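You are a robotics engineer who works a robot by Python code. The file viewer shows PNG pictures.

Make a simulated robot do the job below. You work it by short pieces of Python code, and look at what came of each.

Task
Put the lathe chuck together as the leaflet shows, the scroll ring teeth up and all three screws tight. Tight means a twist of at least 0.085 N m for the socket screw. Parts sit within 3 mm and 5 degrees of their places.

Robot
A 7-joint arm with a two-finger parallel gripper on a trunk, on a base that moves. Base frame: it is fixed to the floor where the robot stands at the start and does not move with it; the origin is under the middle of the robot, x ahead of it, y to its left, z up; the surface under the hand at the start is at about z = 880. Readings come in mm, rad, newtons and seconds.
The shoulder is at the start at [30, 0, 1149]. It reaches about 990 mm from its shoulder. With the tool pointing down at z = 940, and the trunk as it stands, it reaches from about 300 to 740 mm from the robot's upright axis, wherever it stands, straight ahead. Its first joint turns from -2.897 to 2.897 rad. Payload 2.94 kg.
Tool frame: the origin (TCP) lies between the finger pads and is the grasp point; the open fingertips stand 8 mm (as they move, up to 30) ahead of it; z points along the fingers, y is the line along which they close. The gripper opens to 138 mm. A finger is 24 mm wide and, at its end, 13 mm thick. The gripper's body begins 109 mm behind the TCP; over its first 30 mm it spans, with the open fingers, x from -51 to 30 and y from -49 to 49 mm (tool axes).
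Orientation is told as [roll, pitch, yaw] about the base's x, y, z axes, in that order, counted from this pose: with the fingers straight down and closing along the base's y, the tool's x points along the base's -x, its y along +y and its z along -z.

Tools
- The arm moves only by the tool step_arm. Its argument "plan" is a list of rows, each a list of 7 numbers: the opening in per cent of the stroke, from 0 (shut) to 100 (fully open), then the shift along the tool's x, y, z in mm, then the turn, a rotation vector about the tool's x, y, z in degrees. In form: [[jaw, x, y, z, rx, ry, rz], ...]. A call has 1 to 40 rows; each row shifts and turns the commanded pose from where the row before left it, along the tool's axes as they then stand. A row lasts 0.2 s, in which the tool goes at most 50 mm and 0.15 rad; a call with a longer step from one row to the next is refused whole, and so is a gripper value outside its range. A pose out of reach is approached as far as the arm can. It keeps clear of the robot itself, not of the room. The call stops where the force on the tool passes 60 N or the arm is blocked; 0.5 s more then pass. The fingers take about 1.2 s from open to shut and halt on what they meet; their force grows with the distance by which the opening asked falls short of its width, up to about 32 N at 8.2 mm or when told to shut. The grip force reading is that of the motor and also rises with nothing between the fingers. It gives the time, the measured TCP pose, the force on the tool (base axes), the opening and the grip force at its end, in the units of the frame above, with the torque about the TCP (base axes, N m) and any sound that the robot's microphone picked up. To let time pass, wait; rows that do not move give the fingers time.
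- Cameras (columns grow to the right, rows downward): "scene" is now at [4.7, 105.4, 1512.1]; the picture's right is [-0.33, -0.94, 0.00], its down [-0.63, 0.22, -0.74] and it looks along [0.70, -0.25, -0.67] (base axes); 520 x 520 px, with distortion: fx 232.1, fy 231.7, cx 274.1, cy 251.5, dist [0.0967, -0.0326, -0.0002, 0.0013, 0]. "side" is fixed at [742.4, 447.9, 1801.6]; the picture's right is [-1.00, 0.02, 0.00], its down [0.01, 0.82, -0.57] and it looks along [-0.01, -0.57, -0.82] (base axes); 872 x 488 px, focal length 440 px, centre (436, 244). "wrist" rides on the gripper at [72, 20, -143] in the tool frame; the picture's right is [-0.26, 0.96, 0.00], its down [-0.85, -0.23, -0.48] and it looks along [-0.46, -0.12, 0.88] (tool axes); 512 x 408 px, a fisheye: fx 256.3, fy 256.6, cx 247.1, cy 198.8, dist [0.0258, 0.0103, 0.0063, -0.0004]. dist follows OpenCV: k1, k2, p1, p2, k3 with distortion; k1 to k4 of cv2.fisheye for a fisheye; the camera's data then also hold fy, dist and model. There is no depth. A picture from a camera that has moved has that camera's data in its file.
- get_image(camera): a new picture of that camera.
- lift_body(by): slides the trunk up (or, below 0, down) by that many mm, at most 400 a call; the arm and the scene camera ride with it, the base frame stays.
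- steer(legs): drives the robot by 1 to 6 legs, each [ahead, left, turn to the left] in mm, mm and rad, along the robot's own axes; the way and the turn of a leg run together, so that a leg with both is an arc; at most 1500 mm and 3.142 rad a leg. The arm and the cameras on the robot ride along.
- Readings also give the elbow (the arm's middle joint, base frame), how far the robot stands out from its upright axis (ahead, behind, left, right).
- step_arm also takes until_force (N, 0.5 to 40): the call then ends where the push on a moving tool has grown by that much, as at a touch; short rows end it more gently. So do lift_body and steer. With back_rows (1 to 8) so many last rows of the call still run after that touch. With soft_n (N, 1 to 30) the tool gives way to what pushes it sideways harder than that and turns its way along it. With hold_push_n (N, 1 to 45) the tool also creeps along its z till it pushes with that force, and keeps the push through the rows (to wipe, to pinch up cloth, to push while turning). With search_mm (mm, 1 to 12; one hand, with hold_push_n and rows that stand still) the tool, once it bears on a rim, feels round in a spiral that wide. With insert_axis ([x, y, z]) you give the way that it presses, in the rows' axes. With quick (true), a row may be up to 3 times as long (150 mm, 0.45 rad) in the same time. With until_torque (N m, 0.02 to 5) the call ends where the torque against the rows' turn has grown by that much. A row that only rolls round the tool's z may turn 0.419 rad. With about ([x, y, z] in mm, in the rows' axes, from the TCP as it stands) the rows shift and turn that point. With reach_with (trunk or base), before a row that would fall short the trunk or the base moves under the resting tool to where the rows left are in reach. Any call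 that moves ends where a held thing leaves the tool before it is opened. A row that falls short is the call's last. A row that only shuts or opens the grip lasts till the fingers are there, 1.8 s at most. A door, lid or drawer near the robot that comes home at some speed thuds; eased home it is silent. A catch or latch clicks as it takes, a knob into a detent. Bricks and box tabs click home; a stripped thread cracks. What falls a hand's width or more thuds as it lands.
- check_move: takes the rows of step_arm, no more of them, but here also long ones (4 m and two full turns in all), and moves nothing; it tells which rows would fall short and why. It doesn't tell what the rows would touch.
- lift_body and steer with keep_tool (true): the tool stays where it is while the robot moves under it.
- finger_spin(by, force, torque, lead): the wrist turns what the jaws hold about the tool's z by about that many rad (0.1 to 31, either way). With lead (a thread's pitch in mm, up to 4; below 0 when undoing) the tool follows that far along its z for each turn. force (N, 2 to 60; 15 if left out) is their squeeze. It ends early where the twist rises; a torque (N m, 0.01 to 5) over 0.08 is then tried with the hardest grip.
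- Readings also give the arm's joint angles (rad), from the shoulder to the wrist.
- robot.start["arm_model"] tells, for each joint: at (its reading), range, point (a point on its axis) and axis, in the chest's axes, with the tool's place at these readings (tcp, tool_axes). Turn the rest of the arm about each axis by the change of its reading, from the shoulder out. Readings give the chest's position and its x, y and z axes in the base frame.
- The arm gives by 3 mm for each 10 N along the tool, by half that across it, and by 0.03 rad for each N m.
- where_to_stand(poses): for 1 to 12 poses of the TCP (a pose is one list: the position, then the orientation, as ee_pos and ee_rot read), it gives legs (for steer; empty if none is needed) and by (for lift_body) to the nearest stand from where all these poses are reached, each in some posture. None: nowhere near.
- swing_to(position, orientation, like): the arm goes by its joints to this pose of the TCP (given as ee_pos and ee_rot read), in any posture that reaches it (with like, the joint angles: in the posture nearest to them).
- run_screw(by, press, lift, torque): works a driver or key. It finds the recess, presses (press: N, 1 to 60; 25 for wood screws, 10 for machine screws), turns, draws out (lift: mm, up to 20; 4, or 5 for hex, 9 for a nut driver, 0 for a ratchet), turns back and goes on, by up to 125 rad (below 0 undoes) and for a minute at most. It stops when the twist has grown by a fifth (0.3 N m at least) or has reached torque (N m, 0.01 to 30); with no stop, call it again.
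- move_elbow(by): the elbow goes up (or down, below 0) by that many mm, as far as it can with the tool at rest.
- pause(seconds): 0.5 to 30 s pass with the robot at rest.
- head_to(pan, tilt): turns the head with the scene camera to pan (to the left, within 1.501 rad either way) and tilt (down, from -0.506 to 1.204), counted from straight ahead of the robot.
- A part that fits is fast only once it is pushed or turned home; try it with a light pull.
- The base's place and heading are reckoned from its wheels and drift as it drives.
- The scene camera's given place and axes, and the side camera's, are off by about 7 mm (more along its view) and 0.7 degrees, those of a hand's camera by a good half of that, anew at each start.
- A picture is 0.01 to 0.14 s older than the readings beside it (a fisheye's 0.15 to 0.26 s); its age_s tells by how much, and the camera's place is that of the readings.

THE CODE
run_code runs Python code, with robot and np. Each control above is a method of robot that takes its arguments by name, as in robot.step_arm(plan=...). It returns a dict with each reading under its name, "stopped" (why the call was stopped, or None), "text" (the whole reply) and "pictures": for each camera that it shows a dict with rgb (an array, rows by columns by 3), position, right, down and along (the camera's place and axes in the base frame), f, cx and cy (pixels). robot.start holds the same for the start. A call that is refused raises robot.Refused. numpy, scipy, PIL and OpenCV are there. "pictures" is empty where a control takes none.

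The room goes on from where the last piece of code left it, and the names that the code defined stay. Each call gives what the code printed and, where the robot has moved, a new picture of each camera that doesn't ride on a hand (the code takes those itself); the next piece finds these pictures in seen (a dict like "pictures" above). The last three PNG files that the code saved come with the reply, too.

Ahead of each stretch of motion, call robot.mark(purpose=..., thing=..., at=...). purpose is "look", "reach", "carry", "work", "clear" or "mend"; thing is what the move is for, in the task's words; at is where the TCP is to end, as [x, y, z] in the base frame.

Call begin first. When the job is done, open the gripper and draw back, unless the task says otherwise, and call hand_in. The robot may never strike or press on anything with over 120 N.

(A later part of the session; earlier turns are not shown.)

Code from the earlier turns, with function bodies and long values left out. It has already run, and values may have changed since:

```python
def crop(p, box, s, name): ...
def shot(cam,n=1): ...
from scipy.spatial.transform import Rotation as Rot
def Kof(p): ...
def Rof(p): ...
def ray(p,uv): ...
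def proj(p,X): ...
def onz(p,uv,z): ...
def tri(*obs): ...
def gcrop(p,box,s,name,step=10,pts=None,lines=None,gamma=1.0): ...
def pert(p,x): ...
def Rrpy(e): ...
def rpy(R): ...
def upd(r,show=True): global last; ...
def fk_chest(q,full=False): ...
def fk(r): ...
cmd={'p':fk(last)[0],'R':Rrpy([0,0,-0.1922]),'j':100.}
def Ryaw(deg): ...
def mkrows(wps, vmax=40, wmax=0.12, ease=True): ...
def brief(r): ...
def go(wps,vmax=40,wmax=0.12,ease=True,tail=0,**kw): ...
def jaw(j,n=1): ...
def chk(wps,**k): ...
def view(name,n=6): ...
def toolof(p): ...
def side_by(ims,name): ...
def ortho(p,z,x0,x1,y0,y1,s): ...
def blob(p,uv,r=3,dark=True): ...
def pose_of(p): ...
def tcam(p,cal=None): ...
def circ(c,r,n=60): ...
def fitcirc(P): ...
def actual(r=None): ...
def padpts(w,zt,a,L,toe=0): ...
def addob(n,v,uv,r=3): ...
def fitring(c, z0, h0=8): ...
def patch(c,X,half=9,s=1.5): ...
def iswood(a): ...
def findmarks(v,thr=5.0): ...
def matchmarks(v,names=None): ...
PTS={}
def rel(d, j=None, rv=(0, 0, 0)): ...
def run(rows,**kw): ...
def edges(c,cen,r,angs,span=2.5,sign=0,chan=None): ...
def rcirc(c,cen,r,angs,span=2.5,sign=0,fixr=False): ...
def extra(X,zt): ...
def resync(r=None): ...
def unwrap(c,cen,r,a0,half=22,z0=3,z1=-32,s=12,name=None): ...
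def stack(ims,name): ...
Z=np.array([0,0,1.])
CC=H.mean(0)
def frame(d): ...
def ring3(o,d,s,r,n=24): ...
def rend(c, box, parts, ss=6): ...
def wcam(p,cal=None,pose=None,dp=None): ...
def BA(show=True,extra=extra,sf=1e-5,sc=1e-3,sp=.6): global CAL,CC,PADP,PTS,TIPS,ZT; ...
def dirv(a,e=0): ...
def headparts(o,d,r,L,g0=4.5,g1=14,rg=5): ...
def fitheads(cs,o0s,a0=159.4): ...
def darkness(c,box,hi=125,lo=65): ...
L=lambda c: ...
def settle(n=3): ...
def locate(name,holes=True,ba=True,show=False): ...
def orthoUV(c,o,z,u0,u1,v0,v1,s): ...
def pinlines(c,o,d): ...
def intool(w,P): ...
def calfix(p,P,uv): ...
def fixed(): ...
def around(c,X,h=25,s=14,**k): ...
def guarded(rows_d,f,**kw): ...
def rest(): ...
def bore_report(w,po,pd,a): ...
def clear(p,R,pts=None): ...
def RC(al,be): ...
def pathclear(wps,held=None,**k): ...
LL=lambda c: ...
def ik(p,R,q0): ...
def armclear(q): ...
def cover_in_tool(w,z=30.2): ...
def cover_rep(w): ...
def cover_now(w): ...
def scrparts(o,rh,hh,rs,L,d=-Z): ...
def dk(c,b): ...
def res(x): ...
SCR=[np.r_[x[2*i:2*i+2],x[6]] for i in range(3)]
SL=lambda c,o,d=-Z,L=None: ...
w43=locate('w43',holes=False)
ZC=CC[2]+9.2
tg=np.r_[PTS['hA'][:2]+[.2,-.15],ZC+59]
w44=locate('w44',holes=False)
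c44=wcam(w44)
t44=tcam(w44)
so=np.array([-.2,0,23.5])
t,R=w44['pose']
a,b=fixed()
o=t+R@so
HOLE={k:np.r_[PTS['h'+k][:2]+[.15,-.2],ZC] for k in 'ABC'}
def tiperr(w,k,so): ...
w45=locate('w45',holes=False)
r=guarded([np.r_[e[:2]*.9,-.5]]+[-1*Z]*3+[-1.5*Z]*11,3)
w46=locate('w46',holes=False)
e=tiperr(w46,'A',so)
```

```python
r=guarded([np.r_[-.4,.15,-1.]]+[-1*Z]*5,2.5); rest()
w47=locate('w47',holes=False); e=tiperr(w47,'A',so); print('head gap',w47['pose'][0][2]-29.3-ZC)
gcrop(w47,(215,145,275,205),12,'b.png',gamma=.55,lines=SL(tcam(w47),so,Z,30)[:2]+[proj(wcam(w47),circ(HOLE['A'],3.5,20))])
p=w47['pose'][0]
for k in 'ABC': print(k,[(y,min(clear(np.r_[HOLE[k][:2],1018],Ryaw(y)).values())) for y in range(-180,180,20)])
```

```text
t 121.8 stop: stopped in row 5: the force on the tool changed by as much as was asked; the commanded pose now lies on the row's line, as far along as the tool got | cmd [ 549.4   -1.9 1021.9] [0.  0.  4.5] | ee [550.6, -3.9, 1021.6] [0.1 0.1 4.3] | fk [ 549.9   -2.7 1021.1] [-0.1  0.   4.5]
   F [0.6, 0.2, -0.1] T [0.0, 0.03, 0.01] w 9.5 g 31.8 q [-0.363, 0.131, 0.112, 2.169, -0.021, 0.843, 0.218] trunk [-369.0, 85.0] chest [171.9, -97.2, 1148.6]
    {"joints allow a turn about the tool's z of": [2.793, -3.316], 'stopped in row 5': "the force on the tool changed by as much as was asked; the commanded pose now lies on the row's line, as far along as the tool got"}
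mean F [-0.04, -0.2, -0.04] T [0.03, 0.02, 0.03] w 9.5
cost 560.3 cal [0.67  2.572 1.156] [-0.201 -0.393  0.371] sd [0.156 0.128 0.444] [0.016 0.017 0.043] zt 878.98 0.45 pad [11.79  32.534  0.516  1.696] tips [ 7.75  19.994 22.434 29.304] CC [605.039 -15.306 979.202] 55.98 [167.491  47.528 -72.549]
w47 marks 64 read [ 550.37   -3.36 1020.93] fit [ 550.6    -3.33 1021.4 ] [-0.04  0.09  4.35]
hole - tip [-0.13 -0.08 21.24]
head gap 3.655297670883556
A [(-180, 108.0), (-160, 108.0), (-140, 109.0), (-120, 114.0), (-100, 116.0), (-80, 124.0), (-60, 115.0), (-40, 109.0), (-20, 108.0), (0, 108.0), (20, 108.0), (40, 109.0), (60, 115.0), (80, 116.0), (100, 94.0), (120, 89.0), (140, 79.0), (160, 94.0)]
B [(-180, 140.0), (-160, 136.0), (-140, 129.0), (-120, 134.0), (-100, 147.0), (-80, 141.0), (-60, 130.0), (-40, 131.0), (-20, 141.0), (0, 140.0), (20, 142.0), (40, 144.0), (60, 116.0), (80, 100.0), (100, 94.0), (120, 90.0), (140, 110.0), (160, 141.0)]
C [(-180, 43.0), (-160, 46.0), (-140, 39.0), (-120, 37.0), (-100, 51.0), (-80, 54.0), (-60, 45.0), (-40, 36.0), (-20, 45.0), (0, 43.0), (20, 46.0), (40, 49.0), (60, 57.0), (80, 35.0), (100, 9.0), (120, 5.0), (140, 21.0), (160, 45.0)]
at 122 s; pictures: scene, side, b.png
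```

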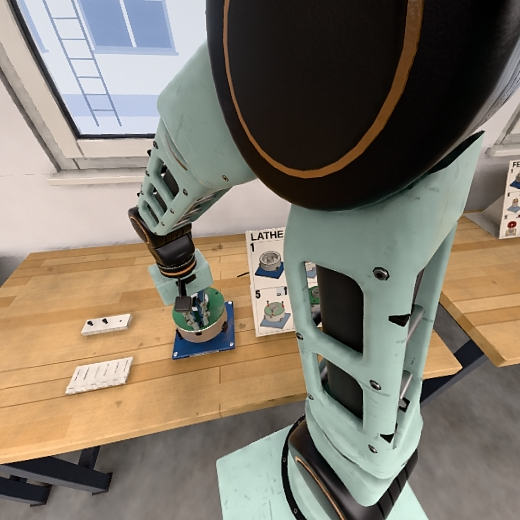

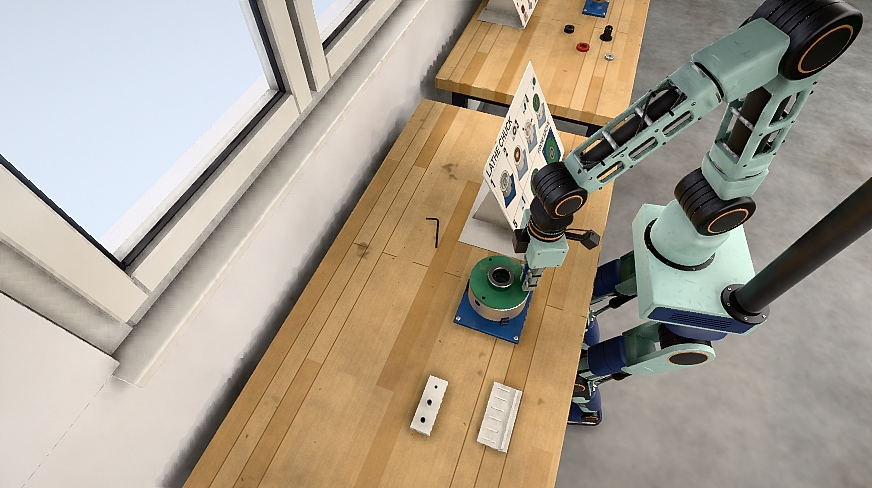

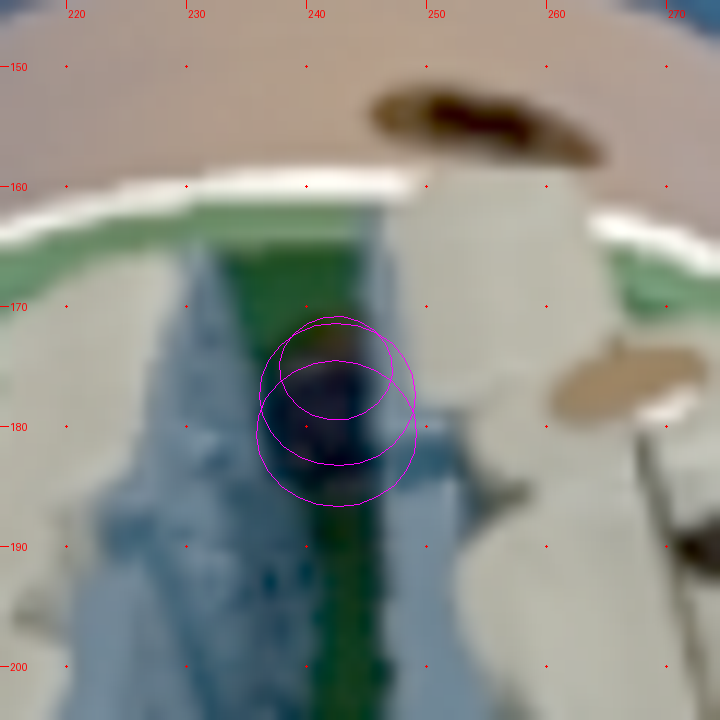

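```python
robot.mark(purpose='work',thing='first screw',at=[float(HOLE['A'][0]),float(HOLE['A'][1]),1017.8])
r=upd(robot.finger_spin(by=30,force=15,torque=0.13,lead=1.0))
w48=locate('w48',holes=False); c48=wcam(w48)
gcrop(w48,(205,145,285,215),12,'b.png',gamma=.55,lines=SL(c48,HOLE['A']+6*Z)[:2])
a,b=fixed(); side_by([around(c,HOLE['A'],20,18,lines=SL(c,HOLE['A']+6*Z)[:2]) for c in (a,b)],'c.png')
```

```text
time_s: 180.4
ee_pos: [551.6, -2.7, 1018.1]
ee_rot: [0.001, 0.004, 0.485]
wrist_force: [-0.3, 0.1, 1.1]
mean force: [-0.07, 0.17, 0.15]
wrist_torque: [0.02, 0.0, 0.0]
width: 15.9
grasp_force: 0.1
joint angles: [-0.241, 0.141, 0.241, 2.173, -0.044, 0.836, -0.168]
elbow: [281.8, -88.3, 1500.3]
trunk travel left (down, up): [-369.0, 85.0]
robot x, y, heading: [170.4, -91.1, -0.194]
stands out: [409.0, 283.0, 283.0, 283.0]
chest position: [171.9, -97.2, 1148.6]
chest axes: [[0.9815, -0.1917, 0.0], [0.1917, 0.9815, 0.0], [0.0, 0.0, 1.0]]
head pan, tilt: [-0.337, 0.733]
fingers rolled: 25.726
strokes: 11
stopped: the twist at the wrist rose to the torque asked for
cost 571.5 cal [0.674 2.566 1.149] [-0.202 -0.394  0.368] sd [0.155 0.128 0.444] [0.016 0.017 0.043] zt 878.99 0.45 pad [11.79  32.536  0.516  1.696] tips [ 7.747 19.988 22.428 29.295] CC [605.047 -15.304 979.206] 55.98 [167.492  47.53  -72.547]
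w48 marks 62 read [ 550.74   -3.27 1017.93] fit [ 550.62   -3.24 1018.14] [ 0.09  0.19 27.83]
at 180 s; pictures: scene, side, b.png, c.png
```

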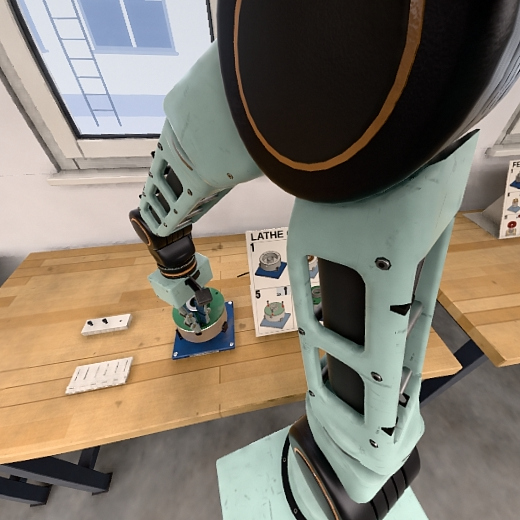

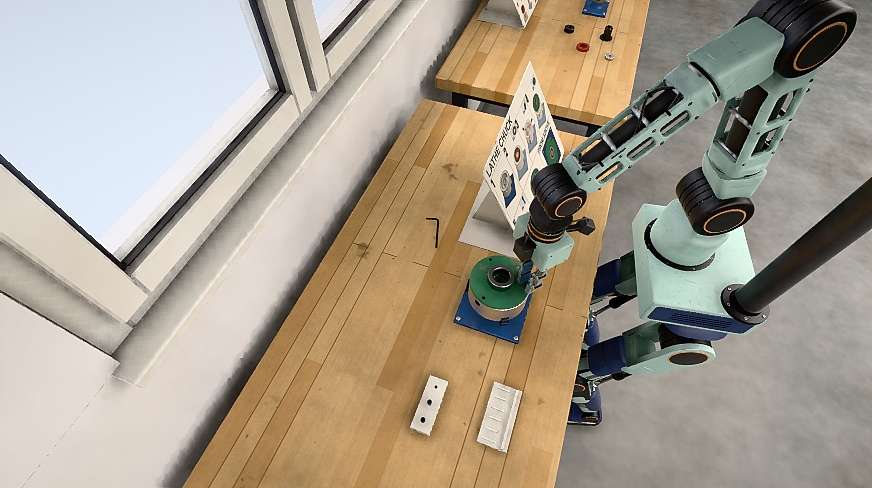

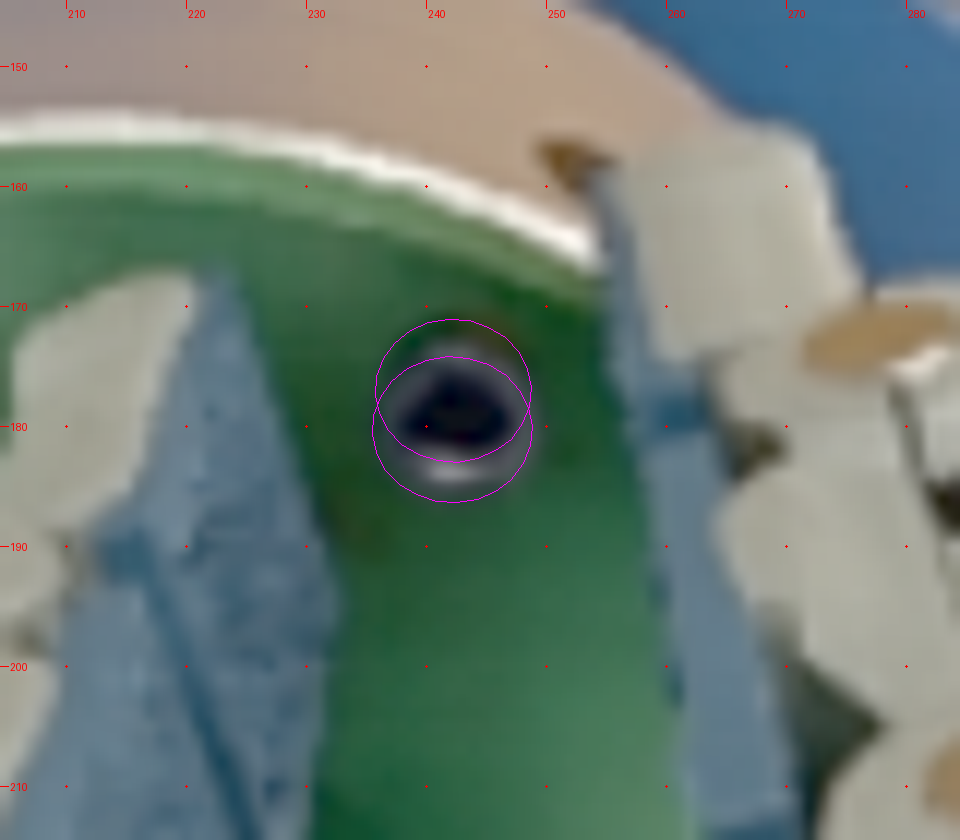

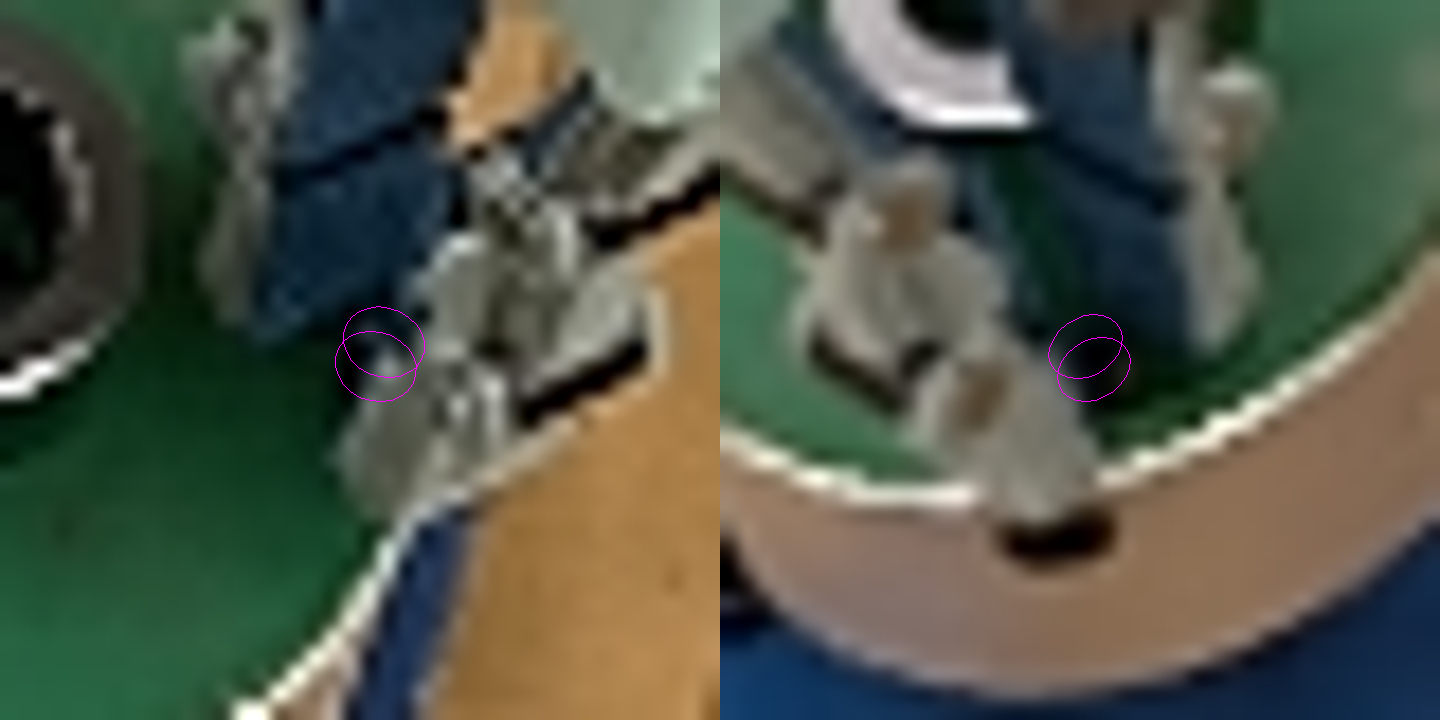

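```python
def sync(w):
    t,R=w['pose']; cmd['p']=t.copy(); cmd['R']=Ryaw(np.degrees(rpy(R)[2])); cmd['j']=last['width']/1.38
def fetch(i,name,yaw,tag):
    tg=SCR[i].copy(); tg[2]=943
    robot.mark(purpose='reach',thing=name,at=[float(tg[0]),float(tg[1]),933.3])
    p=cmd['p']; mid=p+(tg-p)*.35; mid[2]=1053; m2=p+(tg-p)*.88; m2[2]=1002
    go([(p+[0,0,32],None,None),(mid,None,16),(m2,Ryaw(yaw),None),(tg+[0,0,15],None,None),(tg,None,None)],vmax=32,tail=3)
    w=locate(tag+'a',holes=False)
    tg[2]=933.4; d=tg-w['pose'][0]; print(d); assert np.linalg.norm(d[:2])<5
    rv=np.degrees(Rot.from_matrix(w['pose'][1].T@Ryaw(yaw)).as_rotvec()); rv[2]=0
    if np.abs(rv).max()<.3: rv*=0
    Rk=cmd['R'].copy()
    r=run([rel(d*[.7,.7,.3],rv=rv),rel(d*[.3,.3,.4]),rel(d*[0,0,.3],13)]+settle(3)); cmd['R']=Rk
    w=locate(tag+'b',holes=False); o=intool(w,SCR[i]); print('screw in tool',o)
    gcrop(w,(205,145,285,215),12,'b.png',gamma=.6,lines=SL(wcam(w),SCR[i])); return w,o
sync(w48); cmd['p']+=[-1,1.3,0.3]
w49,so=fetch(1,'second screw',20,'w49')
a,b=fixed(); side_by([around(c,HOLE['A'],20,18,lines=SL(c,HOLE['A']+6*Z)[:2]) for c in (a,b)],'c.png')
```

```text
t 183.9 stop: None | cmd [757.8 215.1 943. ] [ 0.  0. 20.] | ee [760.6, 211.6, 943.4] [ 0.   0.3 19.8] | fk [758.7 213.4 941.2] [-0.1  0.1 19.8]
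   F [-0.2, -0.4, -0.4] T [-0.01, -0.02, -0.01] w 22.4 g 0.0 q [-0.597, 0.953, 0.216, 1.068, -0.194, 1.141, 0.267] trunk [-369.0, 85.0] chest [171.9, -97.2, 1148.6]
    {'mean force': [0.47, 0.6, -0.34], "joints allow a turn about the tool's z of": [3.142, -3.665]}
cost 605.6 cal [0.681 2.587 1.15 ] [-0.2   -0.395  0.374] sd [0.153 0.125 0.443] [0.016 0.017 0.042] zt 878.97 0.45 pad [11.791 32.533  0.524  1.7  ] tips [ 7.751 19.999 22.439 29.316] CC [605.044 -15.309 979.194] 55.98 [167.485  47.524 -72.553]
w49a marks 63 read [759.97 212.01 942.42] fit [759.63 212.17 942.54] [-0.04  0.17 19.8 ]
[-1.836  2.89  -9.135]
t 185.2 stop: None | cmd [756.  218.  933.9] [ 0.  0. 20.] | ee [758.3, 216.5, 933.4] [ 0.   0.2 19.8] | fk [756.6 216.5 932.5] [ 0.   0.1 19.8]
   F [0.4, -0.8, -1.5] T [0.0, 0.01, 0.01] w 18.2 g 0.1 q [-0.602, 0.963, 0.215, 1.075, -0.194, 1.124, 0.274] trunk [-369.0, 85.0] chest [171.9, -97.2, 1148.6]
    {'mean force': [-0.19, 0.01, -0.27], "joints allow a turn about the tool's z of": [3.142, -3.665]}
cost 639.6 cal [0.696 2.596 1.126] [-0.195 -0.397  0.37 ] sd [0.151 0.123 0.441] [0.016 0.017 0.041] zt 878.98 0.45 pad [11.793 32.536  0.535  1.703] tips [ 7.745 19.992 22.433 29.306] CC [605.043 -15.306 979.218] 55.99 [167.488  47.531 -72.549]
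w49b marks 56 read [757.85 215.77 933.51] fit [757.89 215.36 933.27] [-0.    0.14 19.8 ]
screw in tool [ 0.133 -0.248 23.605]
at 185 s; pictures: scene, side, b.png, c.png
```

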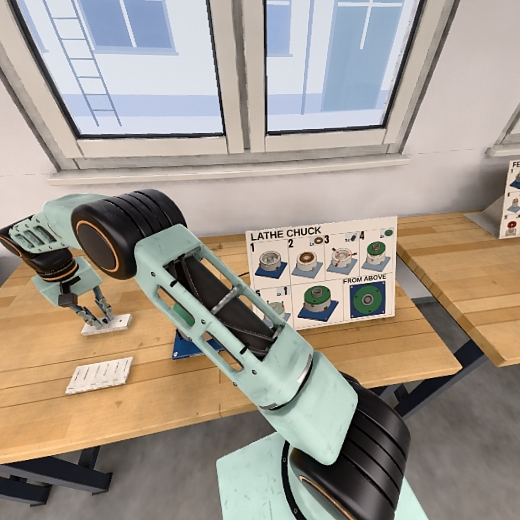

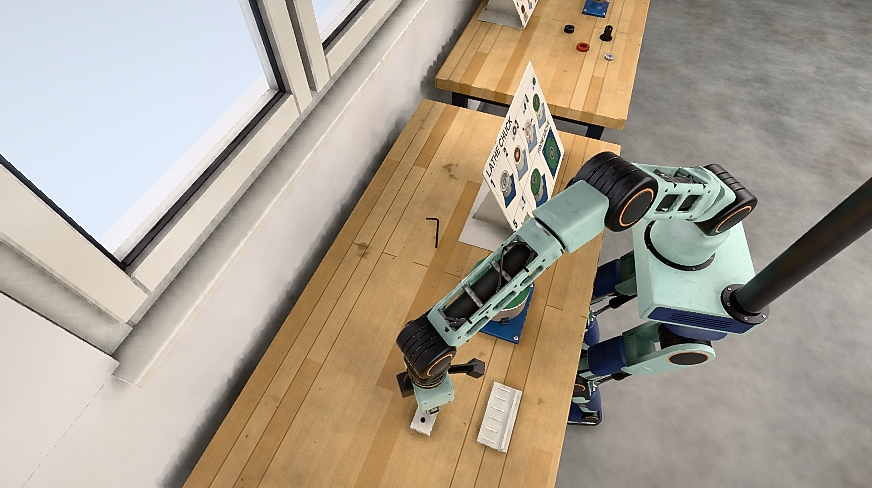

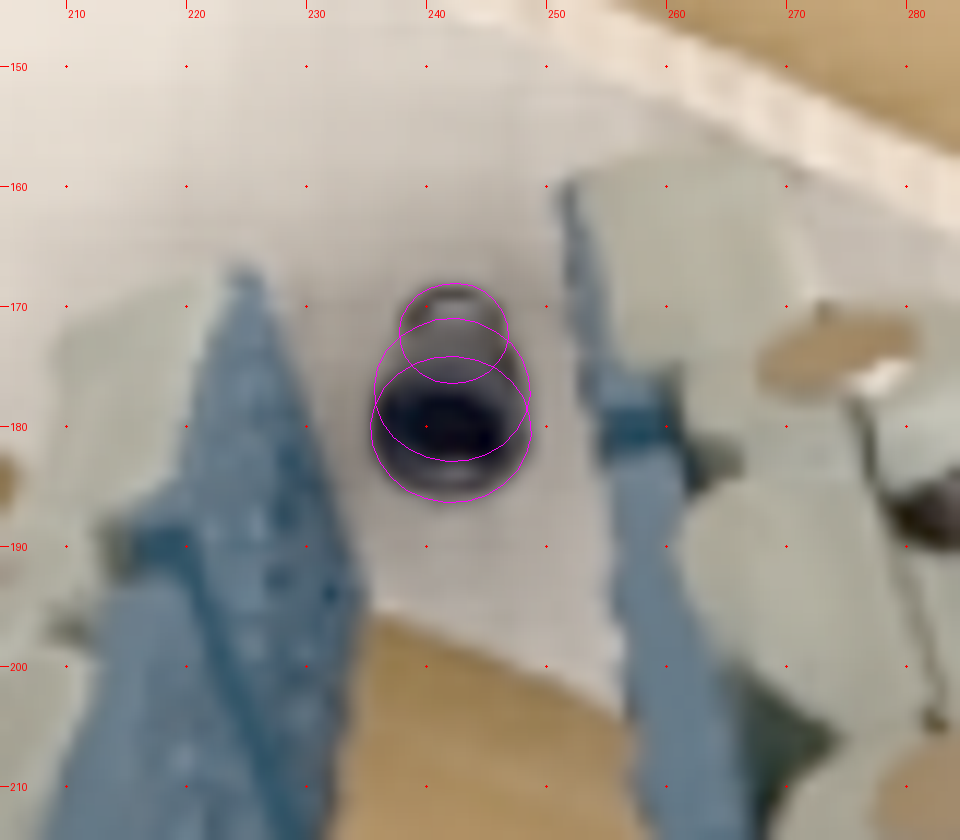

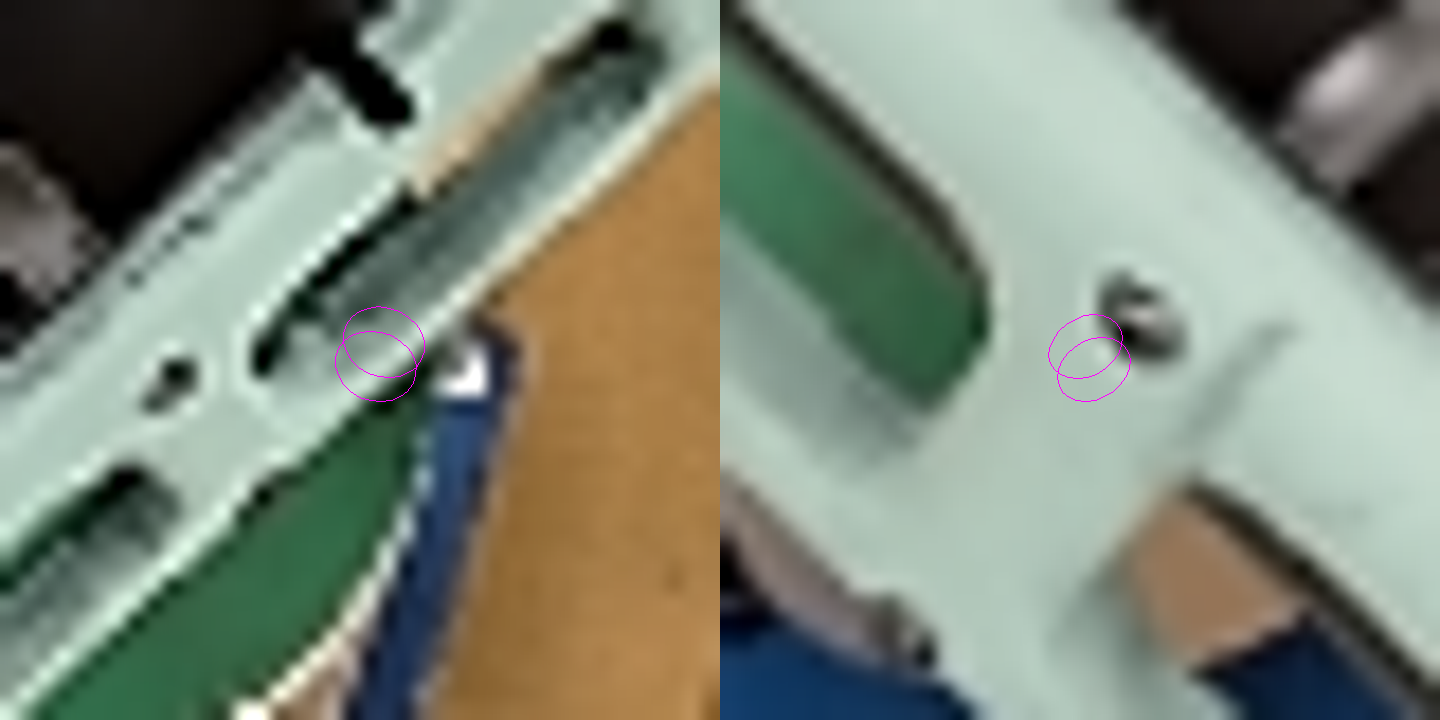

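```python
r=run([rel([0,0,0],0)]+settle(1)); assert 7<r['width']<12
so[1]=0; tg=np.r_[HOLE['B'][:2]+[-1,1.5],ZC+58]
robot.mark(purpose='carry',thing='second screw',at=[float(HOLE['B'][0]),float(HOLE['B'][1]),1021.4])
go([(cmd['p']+[0,0,10],None,None),(cmd['p']+[0,0,28],None,None),([722,155,1030],None,None),(tg+[10,16,10],Ryaw(10),None),(tg,None,None)],vmax=24,tail=3)
w50=locate('w50',holes=False); c50=wcam(w50); e=tiperr(w50,'B',so)
side_by([gcrop(w50,(215,145,275,205),12,None,gamma=.55,lines=SL(tcam(w50),so,Z,30)+[proj(c50,circ(HOLE['B'],3.5,20))]),around(c50,HOLE['C'],10,24,gamma=.55,lines=[proj(c50,circ(HOLE['C'],3.5,20))]),around(c50,HOLE['A']+6*Z,12,20,gamma=.55,lines=SL(c50,HOLE['A']+6*Z)[:2])],'b.png')
gcrop(w50,(0,0,512,408),2.5,'a.png',step=50)
a,b=fixed(); side_by([around(c,HOLE['A'],14,24,lines=SL(c,HOLE['A']+6*Z)[:2],gamma=.7) for c in (a,b)],'c.png')
```

```text
t 186.2 stop: None | cmd [756.  218.  933.9] [ 0.  0. 20.] | ee [758.3, 216.5, 933.4] [ 0.   0.2 19.8] | fk [756.6 216.5 932.5] [ 0.   0.1 19.8]
   F [0.5, 0.1, 0.0] T [0.0, 0.01, -0.03] w 9.6 g 31.9 q [-0.602, 0.963, 0.215, 1.075, -0.194, 1.124, 0.274] trunk [-369.0, 85.0] chest [171.9, -97.2, 1148.6]
    {'mean force': [0.07, -0.12, -0.04], "joints allow a turn about the tool's z of": [3.142, -3.665]}
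t 189.7 stop: None | cmd [ 642.    27.3 1046.4] [ 0.  0. 10.] | ee [644.0, 24.4, 1045.9] [0.  0.1 9.9] | fk [ 642.8   25.6 1045.5] [ 0. -0. 10.]
   F [-0.8, 0.4, 0.1] T [0.01, 0.02, 0.02] w 9.6 g 31.8 q [-0.316, 0.333, 0.188, 1.813, -0.072, 1.002, 0.166] trunk [-369.0, 85.0] chest [171.9, -97.2, 1148.6]
    {'mean force': [0.1, -0.04, 0.26], "joints allow a turn about the tool's z of": [3.84, -4.014]}
cost 669.0 cal [0.703 2.601 1.12 ] [-0.194 -0.399  0.368] sd [0.15  0.123 0.441] [0.016 0.017 0.04 ] zt 878.97 0.45 pad [11.793 32.536  0.537  1.704] tips [ 7.742 19.987 22.428 29.3  ] CC [605.05  -15.327 979.212] 55.99 [167.487  47.532 -72.55 ]
w50 marks 82 read [ 643.81   24.53 1046.04] fit [ 643.44   24.92 1046.26] [0.04 0.05 9.96]
hole - tip [-0.25  0.85 -3.51]
at 190 s; pictures: scene, side, b.png, a.png, c.png
```

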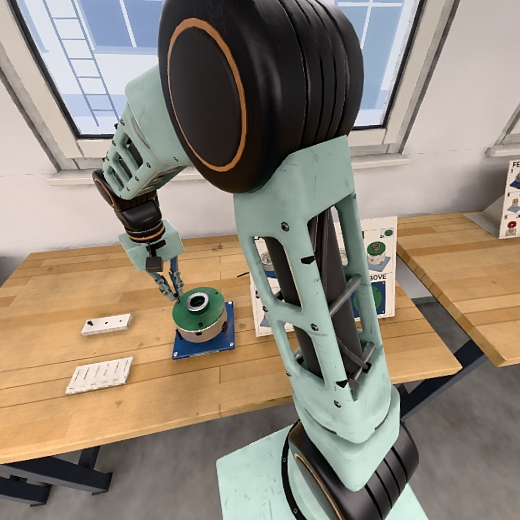

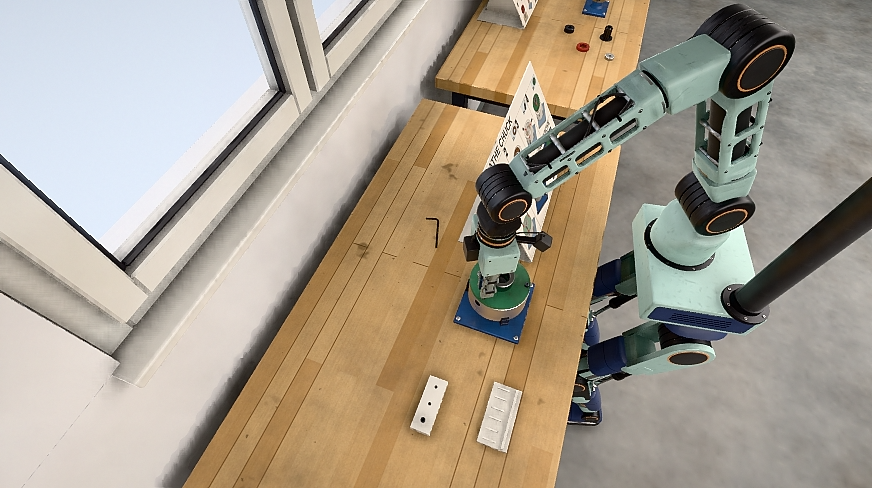

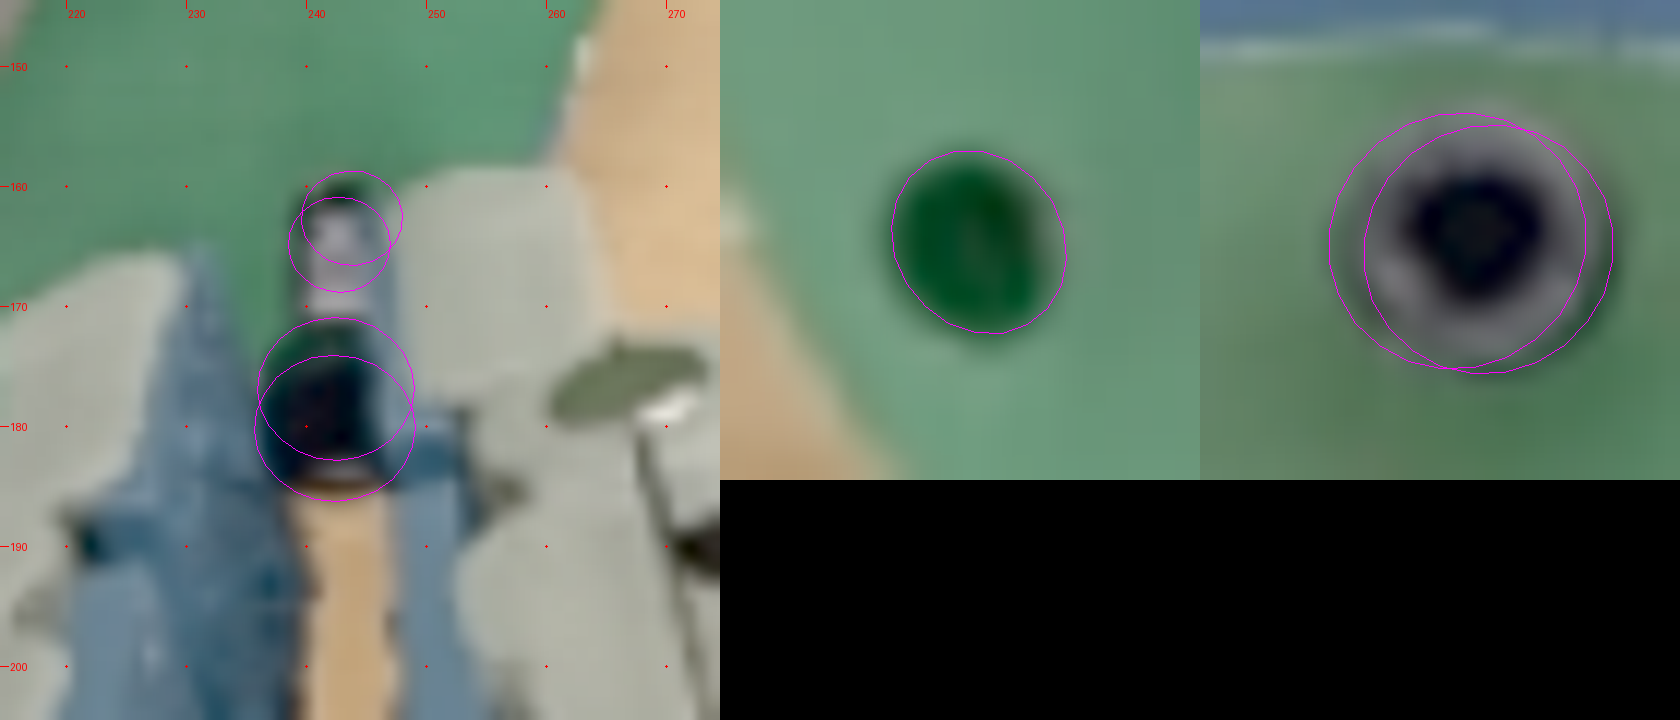

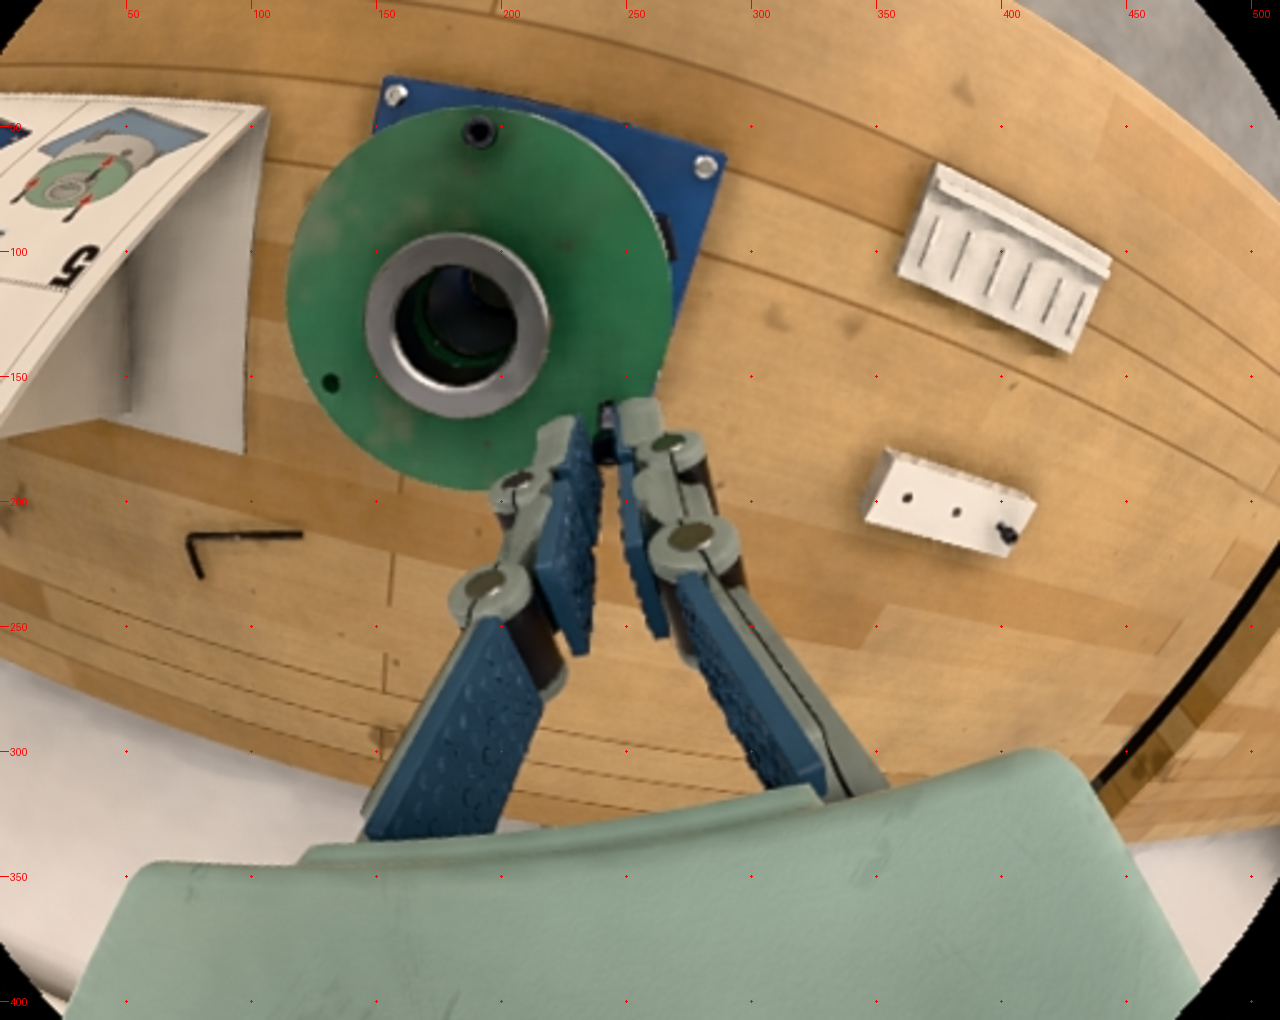

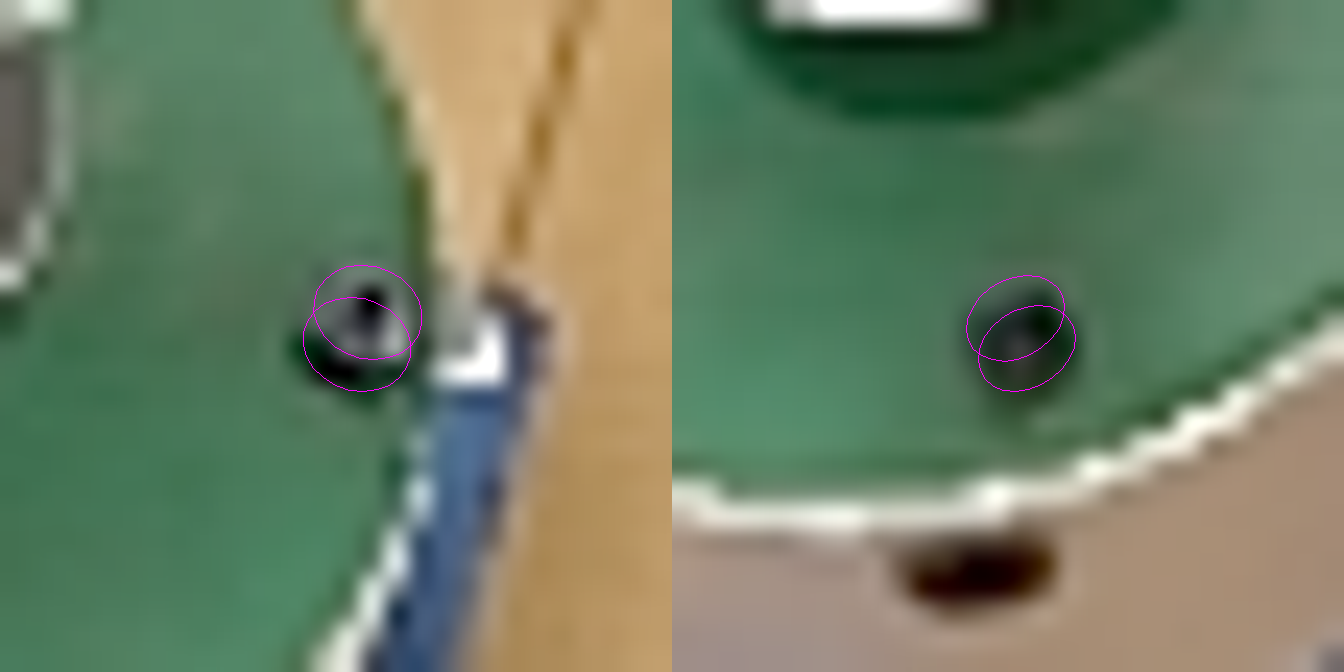

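```python
r=run([rel([-0.3,0.7,-1.8])]+settle(3))
w51=locate('w51',holes=False); e=tiperr(w51,'B',so); assert np.linalg.norm(e[:2])<1.3
r=guarded([np.r_[e[:2]*.9,-.5]]+[-1*Z]*3+[-2*Z]*8+[-1*Z]*6,2.5); rest()
w52=locate('w52',holes=False); e=tiperr(w52,'B',so); print('head gap',w52['pose'][0][2]-29.4-ZC)
gcrop(w52,(215,145,275,205),12,'b.png',gamma=.55,lines=SL(tcam(w52),so,Z,30)[:2]+[proj(wcam(w52),circ(HOLE['B'],3.5,20))])
```

```text
t 190.6 stop: None | cmd [ 641.7   28.  1044.6] [ 0.  0. 10.] | ee [643.5, 25.4, 1044.6] [ 0.   0.1 10. ] | fk [ 641.3   26.3 1043.7] [ 0.  0. 10.]
   F [0.6, -0.4, -0.4] T [-0.04, 0.0, -0.02] w 9.6 g 32.1 q [-0.318, 0.333, 0.188, 1.819, -0.072, 0.997, 0.169] trunk [-369.0, 85.0] chest [171.9, -97.2, 1148.6]
    {'mean force': [0.13, 0.08, -0.51], "joints allow a turn about the tool's z of": [3.84, -4.014]}
cost 682.0 cal [0.702 2.605 1.117] [-0.194 -0.4    0.368] sd [0.15  0.123 0.44 ] [0.015 0.017 0.04 ] zt 878.97 0.45 pad [11.793 32.538  0.537  1.704] tips [ 7.739 19.982 22.423 29.294] CC [605.056 -15.342 979.204] 55.99 [167.486  47.533 -72.55 ]
w51 marks 84 read [ 642.63   25.1  1043.79] fit [ 642.56   25.69 1044.03] [ 0.02  0.06 10.  ]
hole - tip [ 0.65  0.09 -1.28]
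t 194.5 stop: stopped in row 17: the force on the tool changed by as much as was asked; the commanded pose now lies on the row's line, as far along as the tool got | cmd [ 642.3   28.1 1023.2] [ 0.  0. 10.] | ee [644.7, 26.0, 1022.6] [ 0.   0.1 10. ] | fk [ 643.1   26.7 1021.7] [ 0.1  0.  10. ]
   F [0.2, -0.2, -0.4] T [0.01, -0.03, -0.01] w 8.8 g 32.0 q [-0.321, 0.367, 0.185, 1.84, -0.08, 0.942, 0.175] trunk [-369.0, 85.0] chest [171.9, -97.2, 1148.6]
    {"joints allow a turn about the tool's z of": [3.84, -4.014], 'stopped in row 17': "the force on the tool changed by as much as was asked; the commanded pose now lies on the row's line, as far along as the tool got"}
mean F [0.15, -0.38, 0.15] T [0.02, 0.01, -0.03] w 8.8
cost 712.8 cal [0.702 2.605 1.109] [-0.193 -0.399  0.366] sd [0.15  0.123 0.44 ] [0.015 0.016 0.04 ] zt 878.98 0.45 pad [11.793 32.54   0.539  1.704] tips [ 7.737 19.98  22.421 29.291] CC [605.058 -15.327 979.212] 55.99 [167.487  47.535 -72.549]
w52 marks 88 read [ 643.98   26.42 1022.34] fit [ 643.93   25.97 1022.34] [ 0.03  0.08 10.  ]
hole - tip [-0.71 -0.19 20.41]
head gap 4.48989847780058
at 195 s; pictures: scene, side, b.png
```

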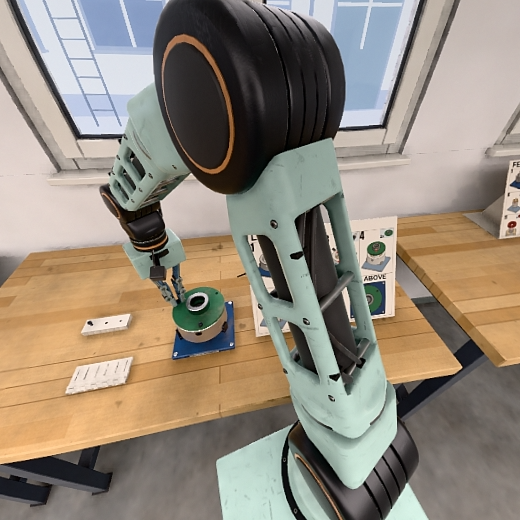

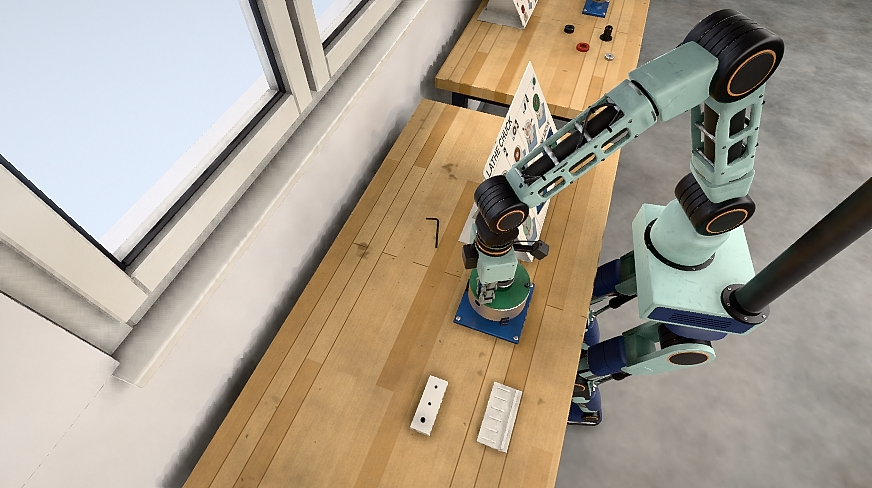

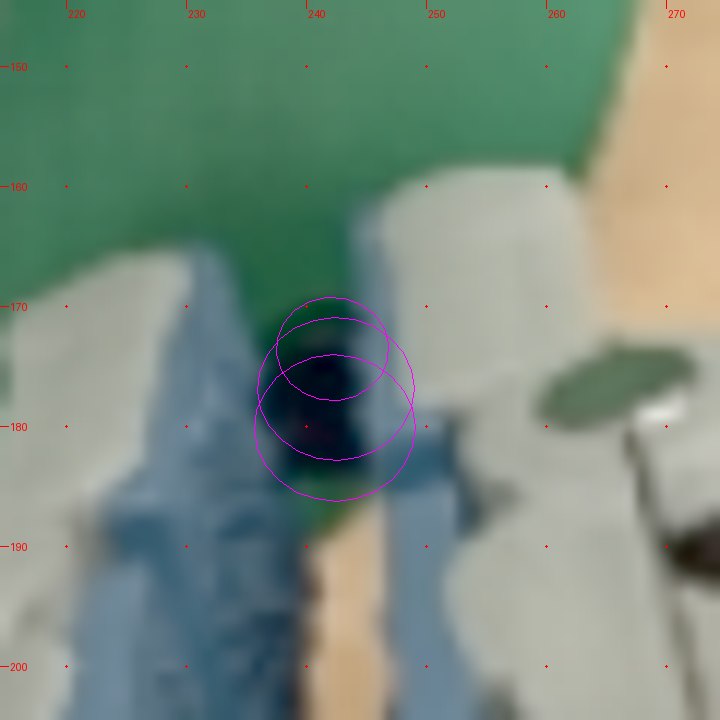

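```python
robot.mark(purpose='work',thing='second screw',at=[643.2,25.8,1018])
run([rel([-0.7,-0.2,-0.6])])
r=upd(robot.finger_spin(by=30,force=15,torque=0.13,lead=1.0))
print(r['text'])
import inspect
```

```text
t 195.4 stop: None | cmd [ 641.6   27.9 1022.6] [ 0.  0. 10.] | ee [644.7, 26.0, 1022.6] [0.  0.  9.9] | fk [ 642.8   27.2 1021.3] [-0.   0.  10.1]
   F [0.9, -0.3, 2.1] T [-0.02, 0.04, 0.02] w 8.8 g 32.5 q [-0.323, 0.367, 0.185, 1.841, -0.082, 0.941, 0.176] trunk [-369.0, 85.0] chest [171.9, -97.3, 1148.6]
    {"joints allow a turn about the tool's z of": [3.84, -4.014]}
time_s: 250.9
ee_pos: [643.5, 26.8, 1018.5]
ee_rot: [-0.018, 0.007, -2.175]
wrist_force: [0.6, 0.8, 0.1]
mean force: [0.21, 0.0, 0.47]
wrist_torque: [-0.02, 0.0, 0.01]
width: 14.8
grasp_force: 0.1
joint angles: [-1.082, 0.48, -0.784, 1.841, 0.415, 1.0, 2.103]
elbow: [339.6, 28.6, 1455.9]
trunk travel left (down, up): [-369.0, 85.0]
robot x, y, heading: [170.4, -91.1, -0.194]
stands out: [512.0, 283.0, 290.0, 283.0]
chest position: [171.9, -97.2, 1148.6]
chest axes: [[0.9815, -0.1917, 0.0], [0.1917, 0.9815, 0.0], [0.0, 0.0, 1.0]]
head pan, tilt: [-0.337, 0.733]
fingers rolled: 24.853
strokes: 10
stopped: the twist at the wrist rose to the torque asked for
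time_s: 250.9
ee_pos: [643.5, 26.8, 1018.5]
ee_rot: [-0.018, 0.007, -2.175]
wrist_force: [0.6, 0.8, 0.1]
mean force: [0.21, 0.0, 0.47]
wrist_torque: [-0.02, 0.0, 0.01]
width: 14.8
grasp_force: 0.1
joint angles: [-1.082, 0.48, -0.784, 1.841, 0.415, 1.0, 2.103]
elbow: [339.6, 28.6, 1455.9]
trunk travel left (down, up): [-369.0, 85.0]
robot x, y, heading: [170.4, -91.1, -0.194]
stands out: [512.0, 283.0, 290.0, 283.0]
chest position: [171.9, -97.2, 1148.6]
chest axes: [[0.9815, -0.1917, 0.0], [0.1917, 0.9815, 0.0], [0.0, 0.0, 1.0]]
head pan, tilt: [-0.337, 0.733]
fingers rolled: 24.853
strokes: 10
stopped: the twist at the wrist rose to the torque asked for
at 251 s; pictures: scene, side
```

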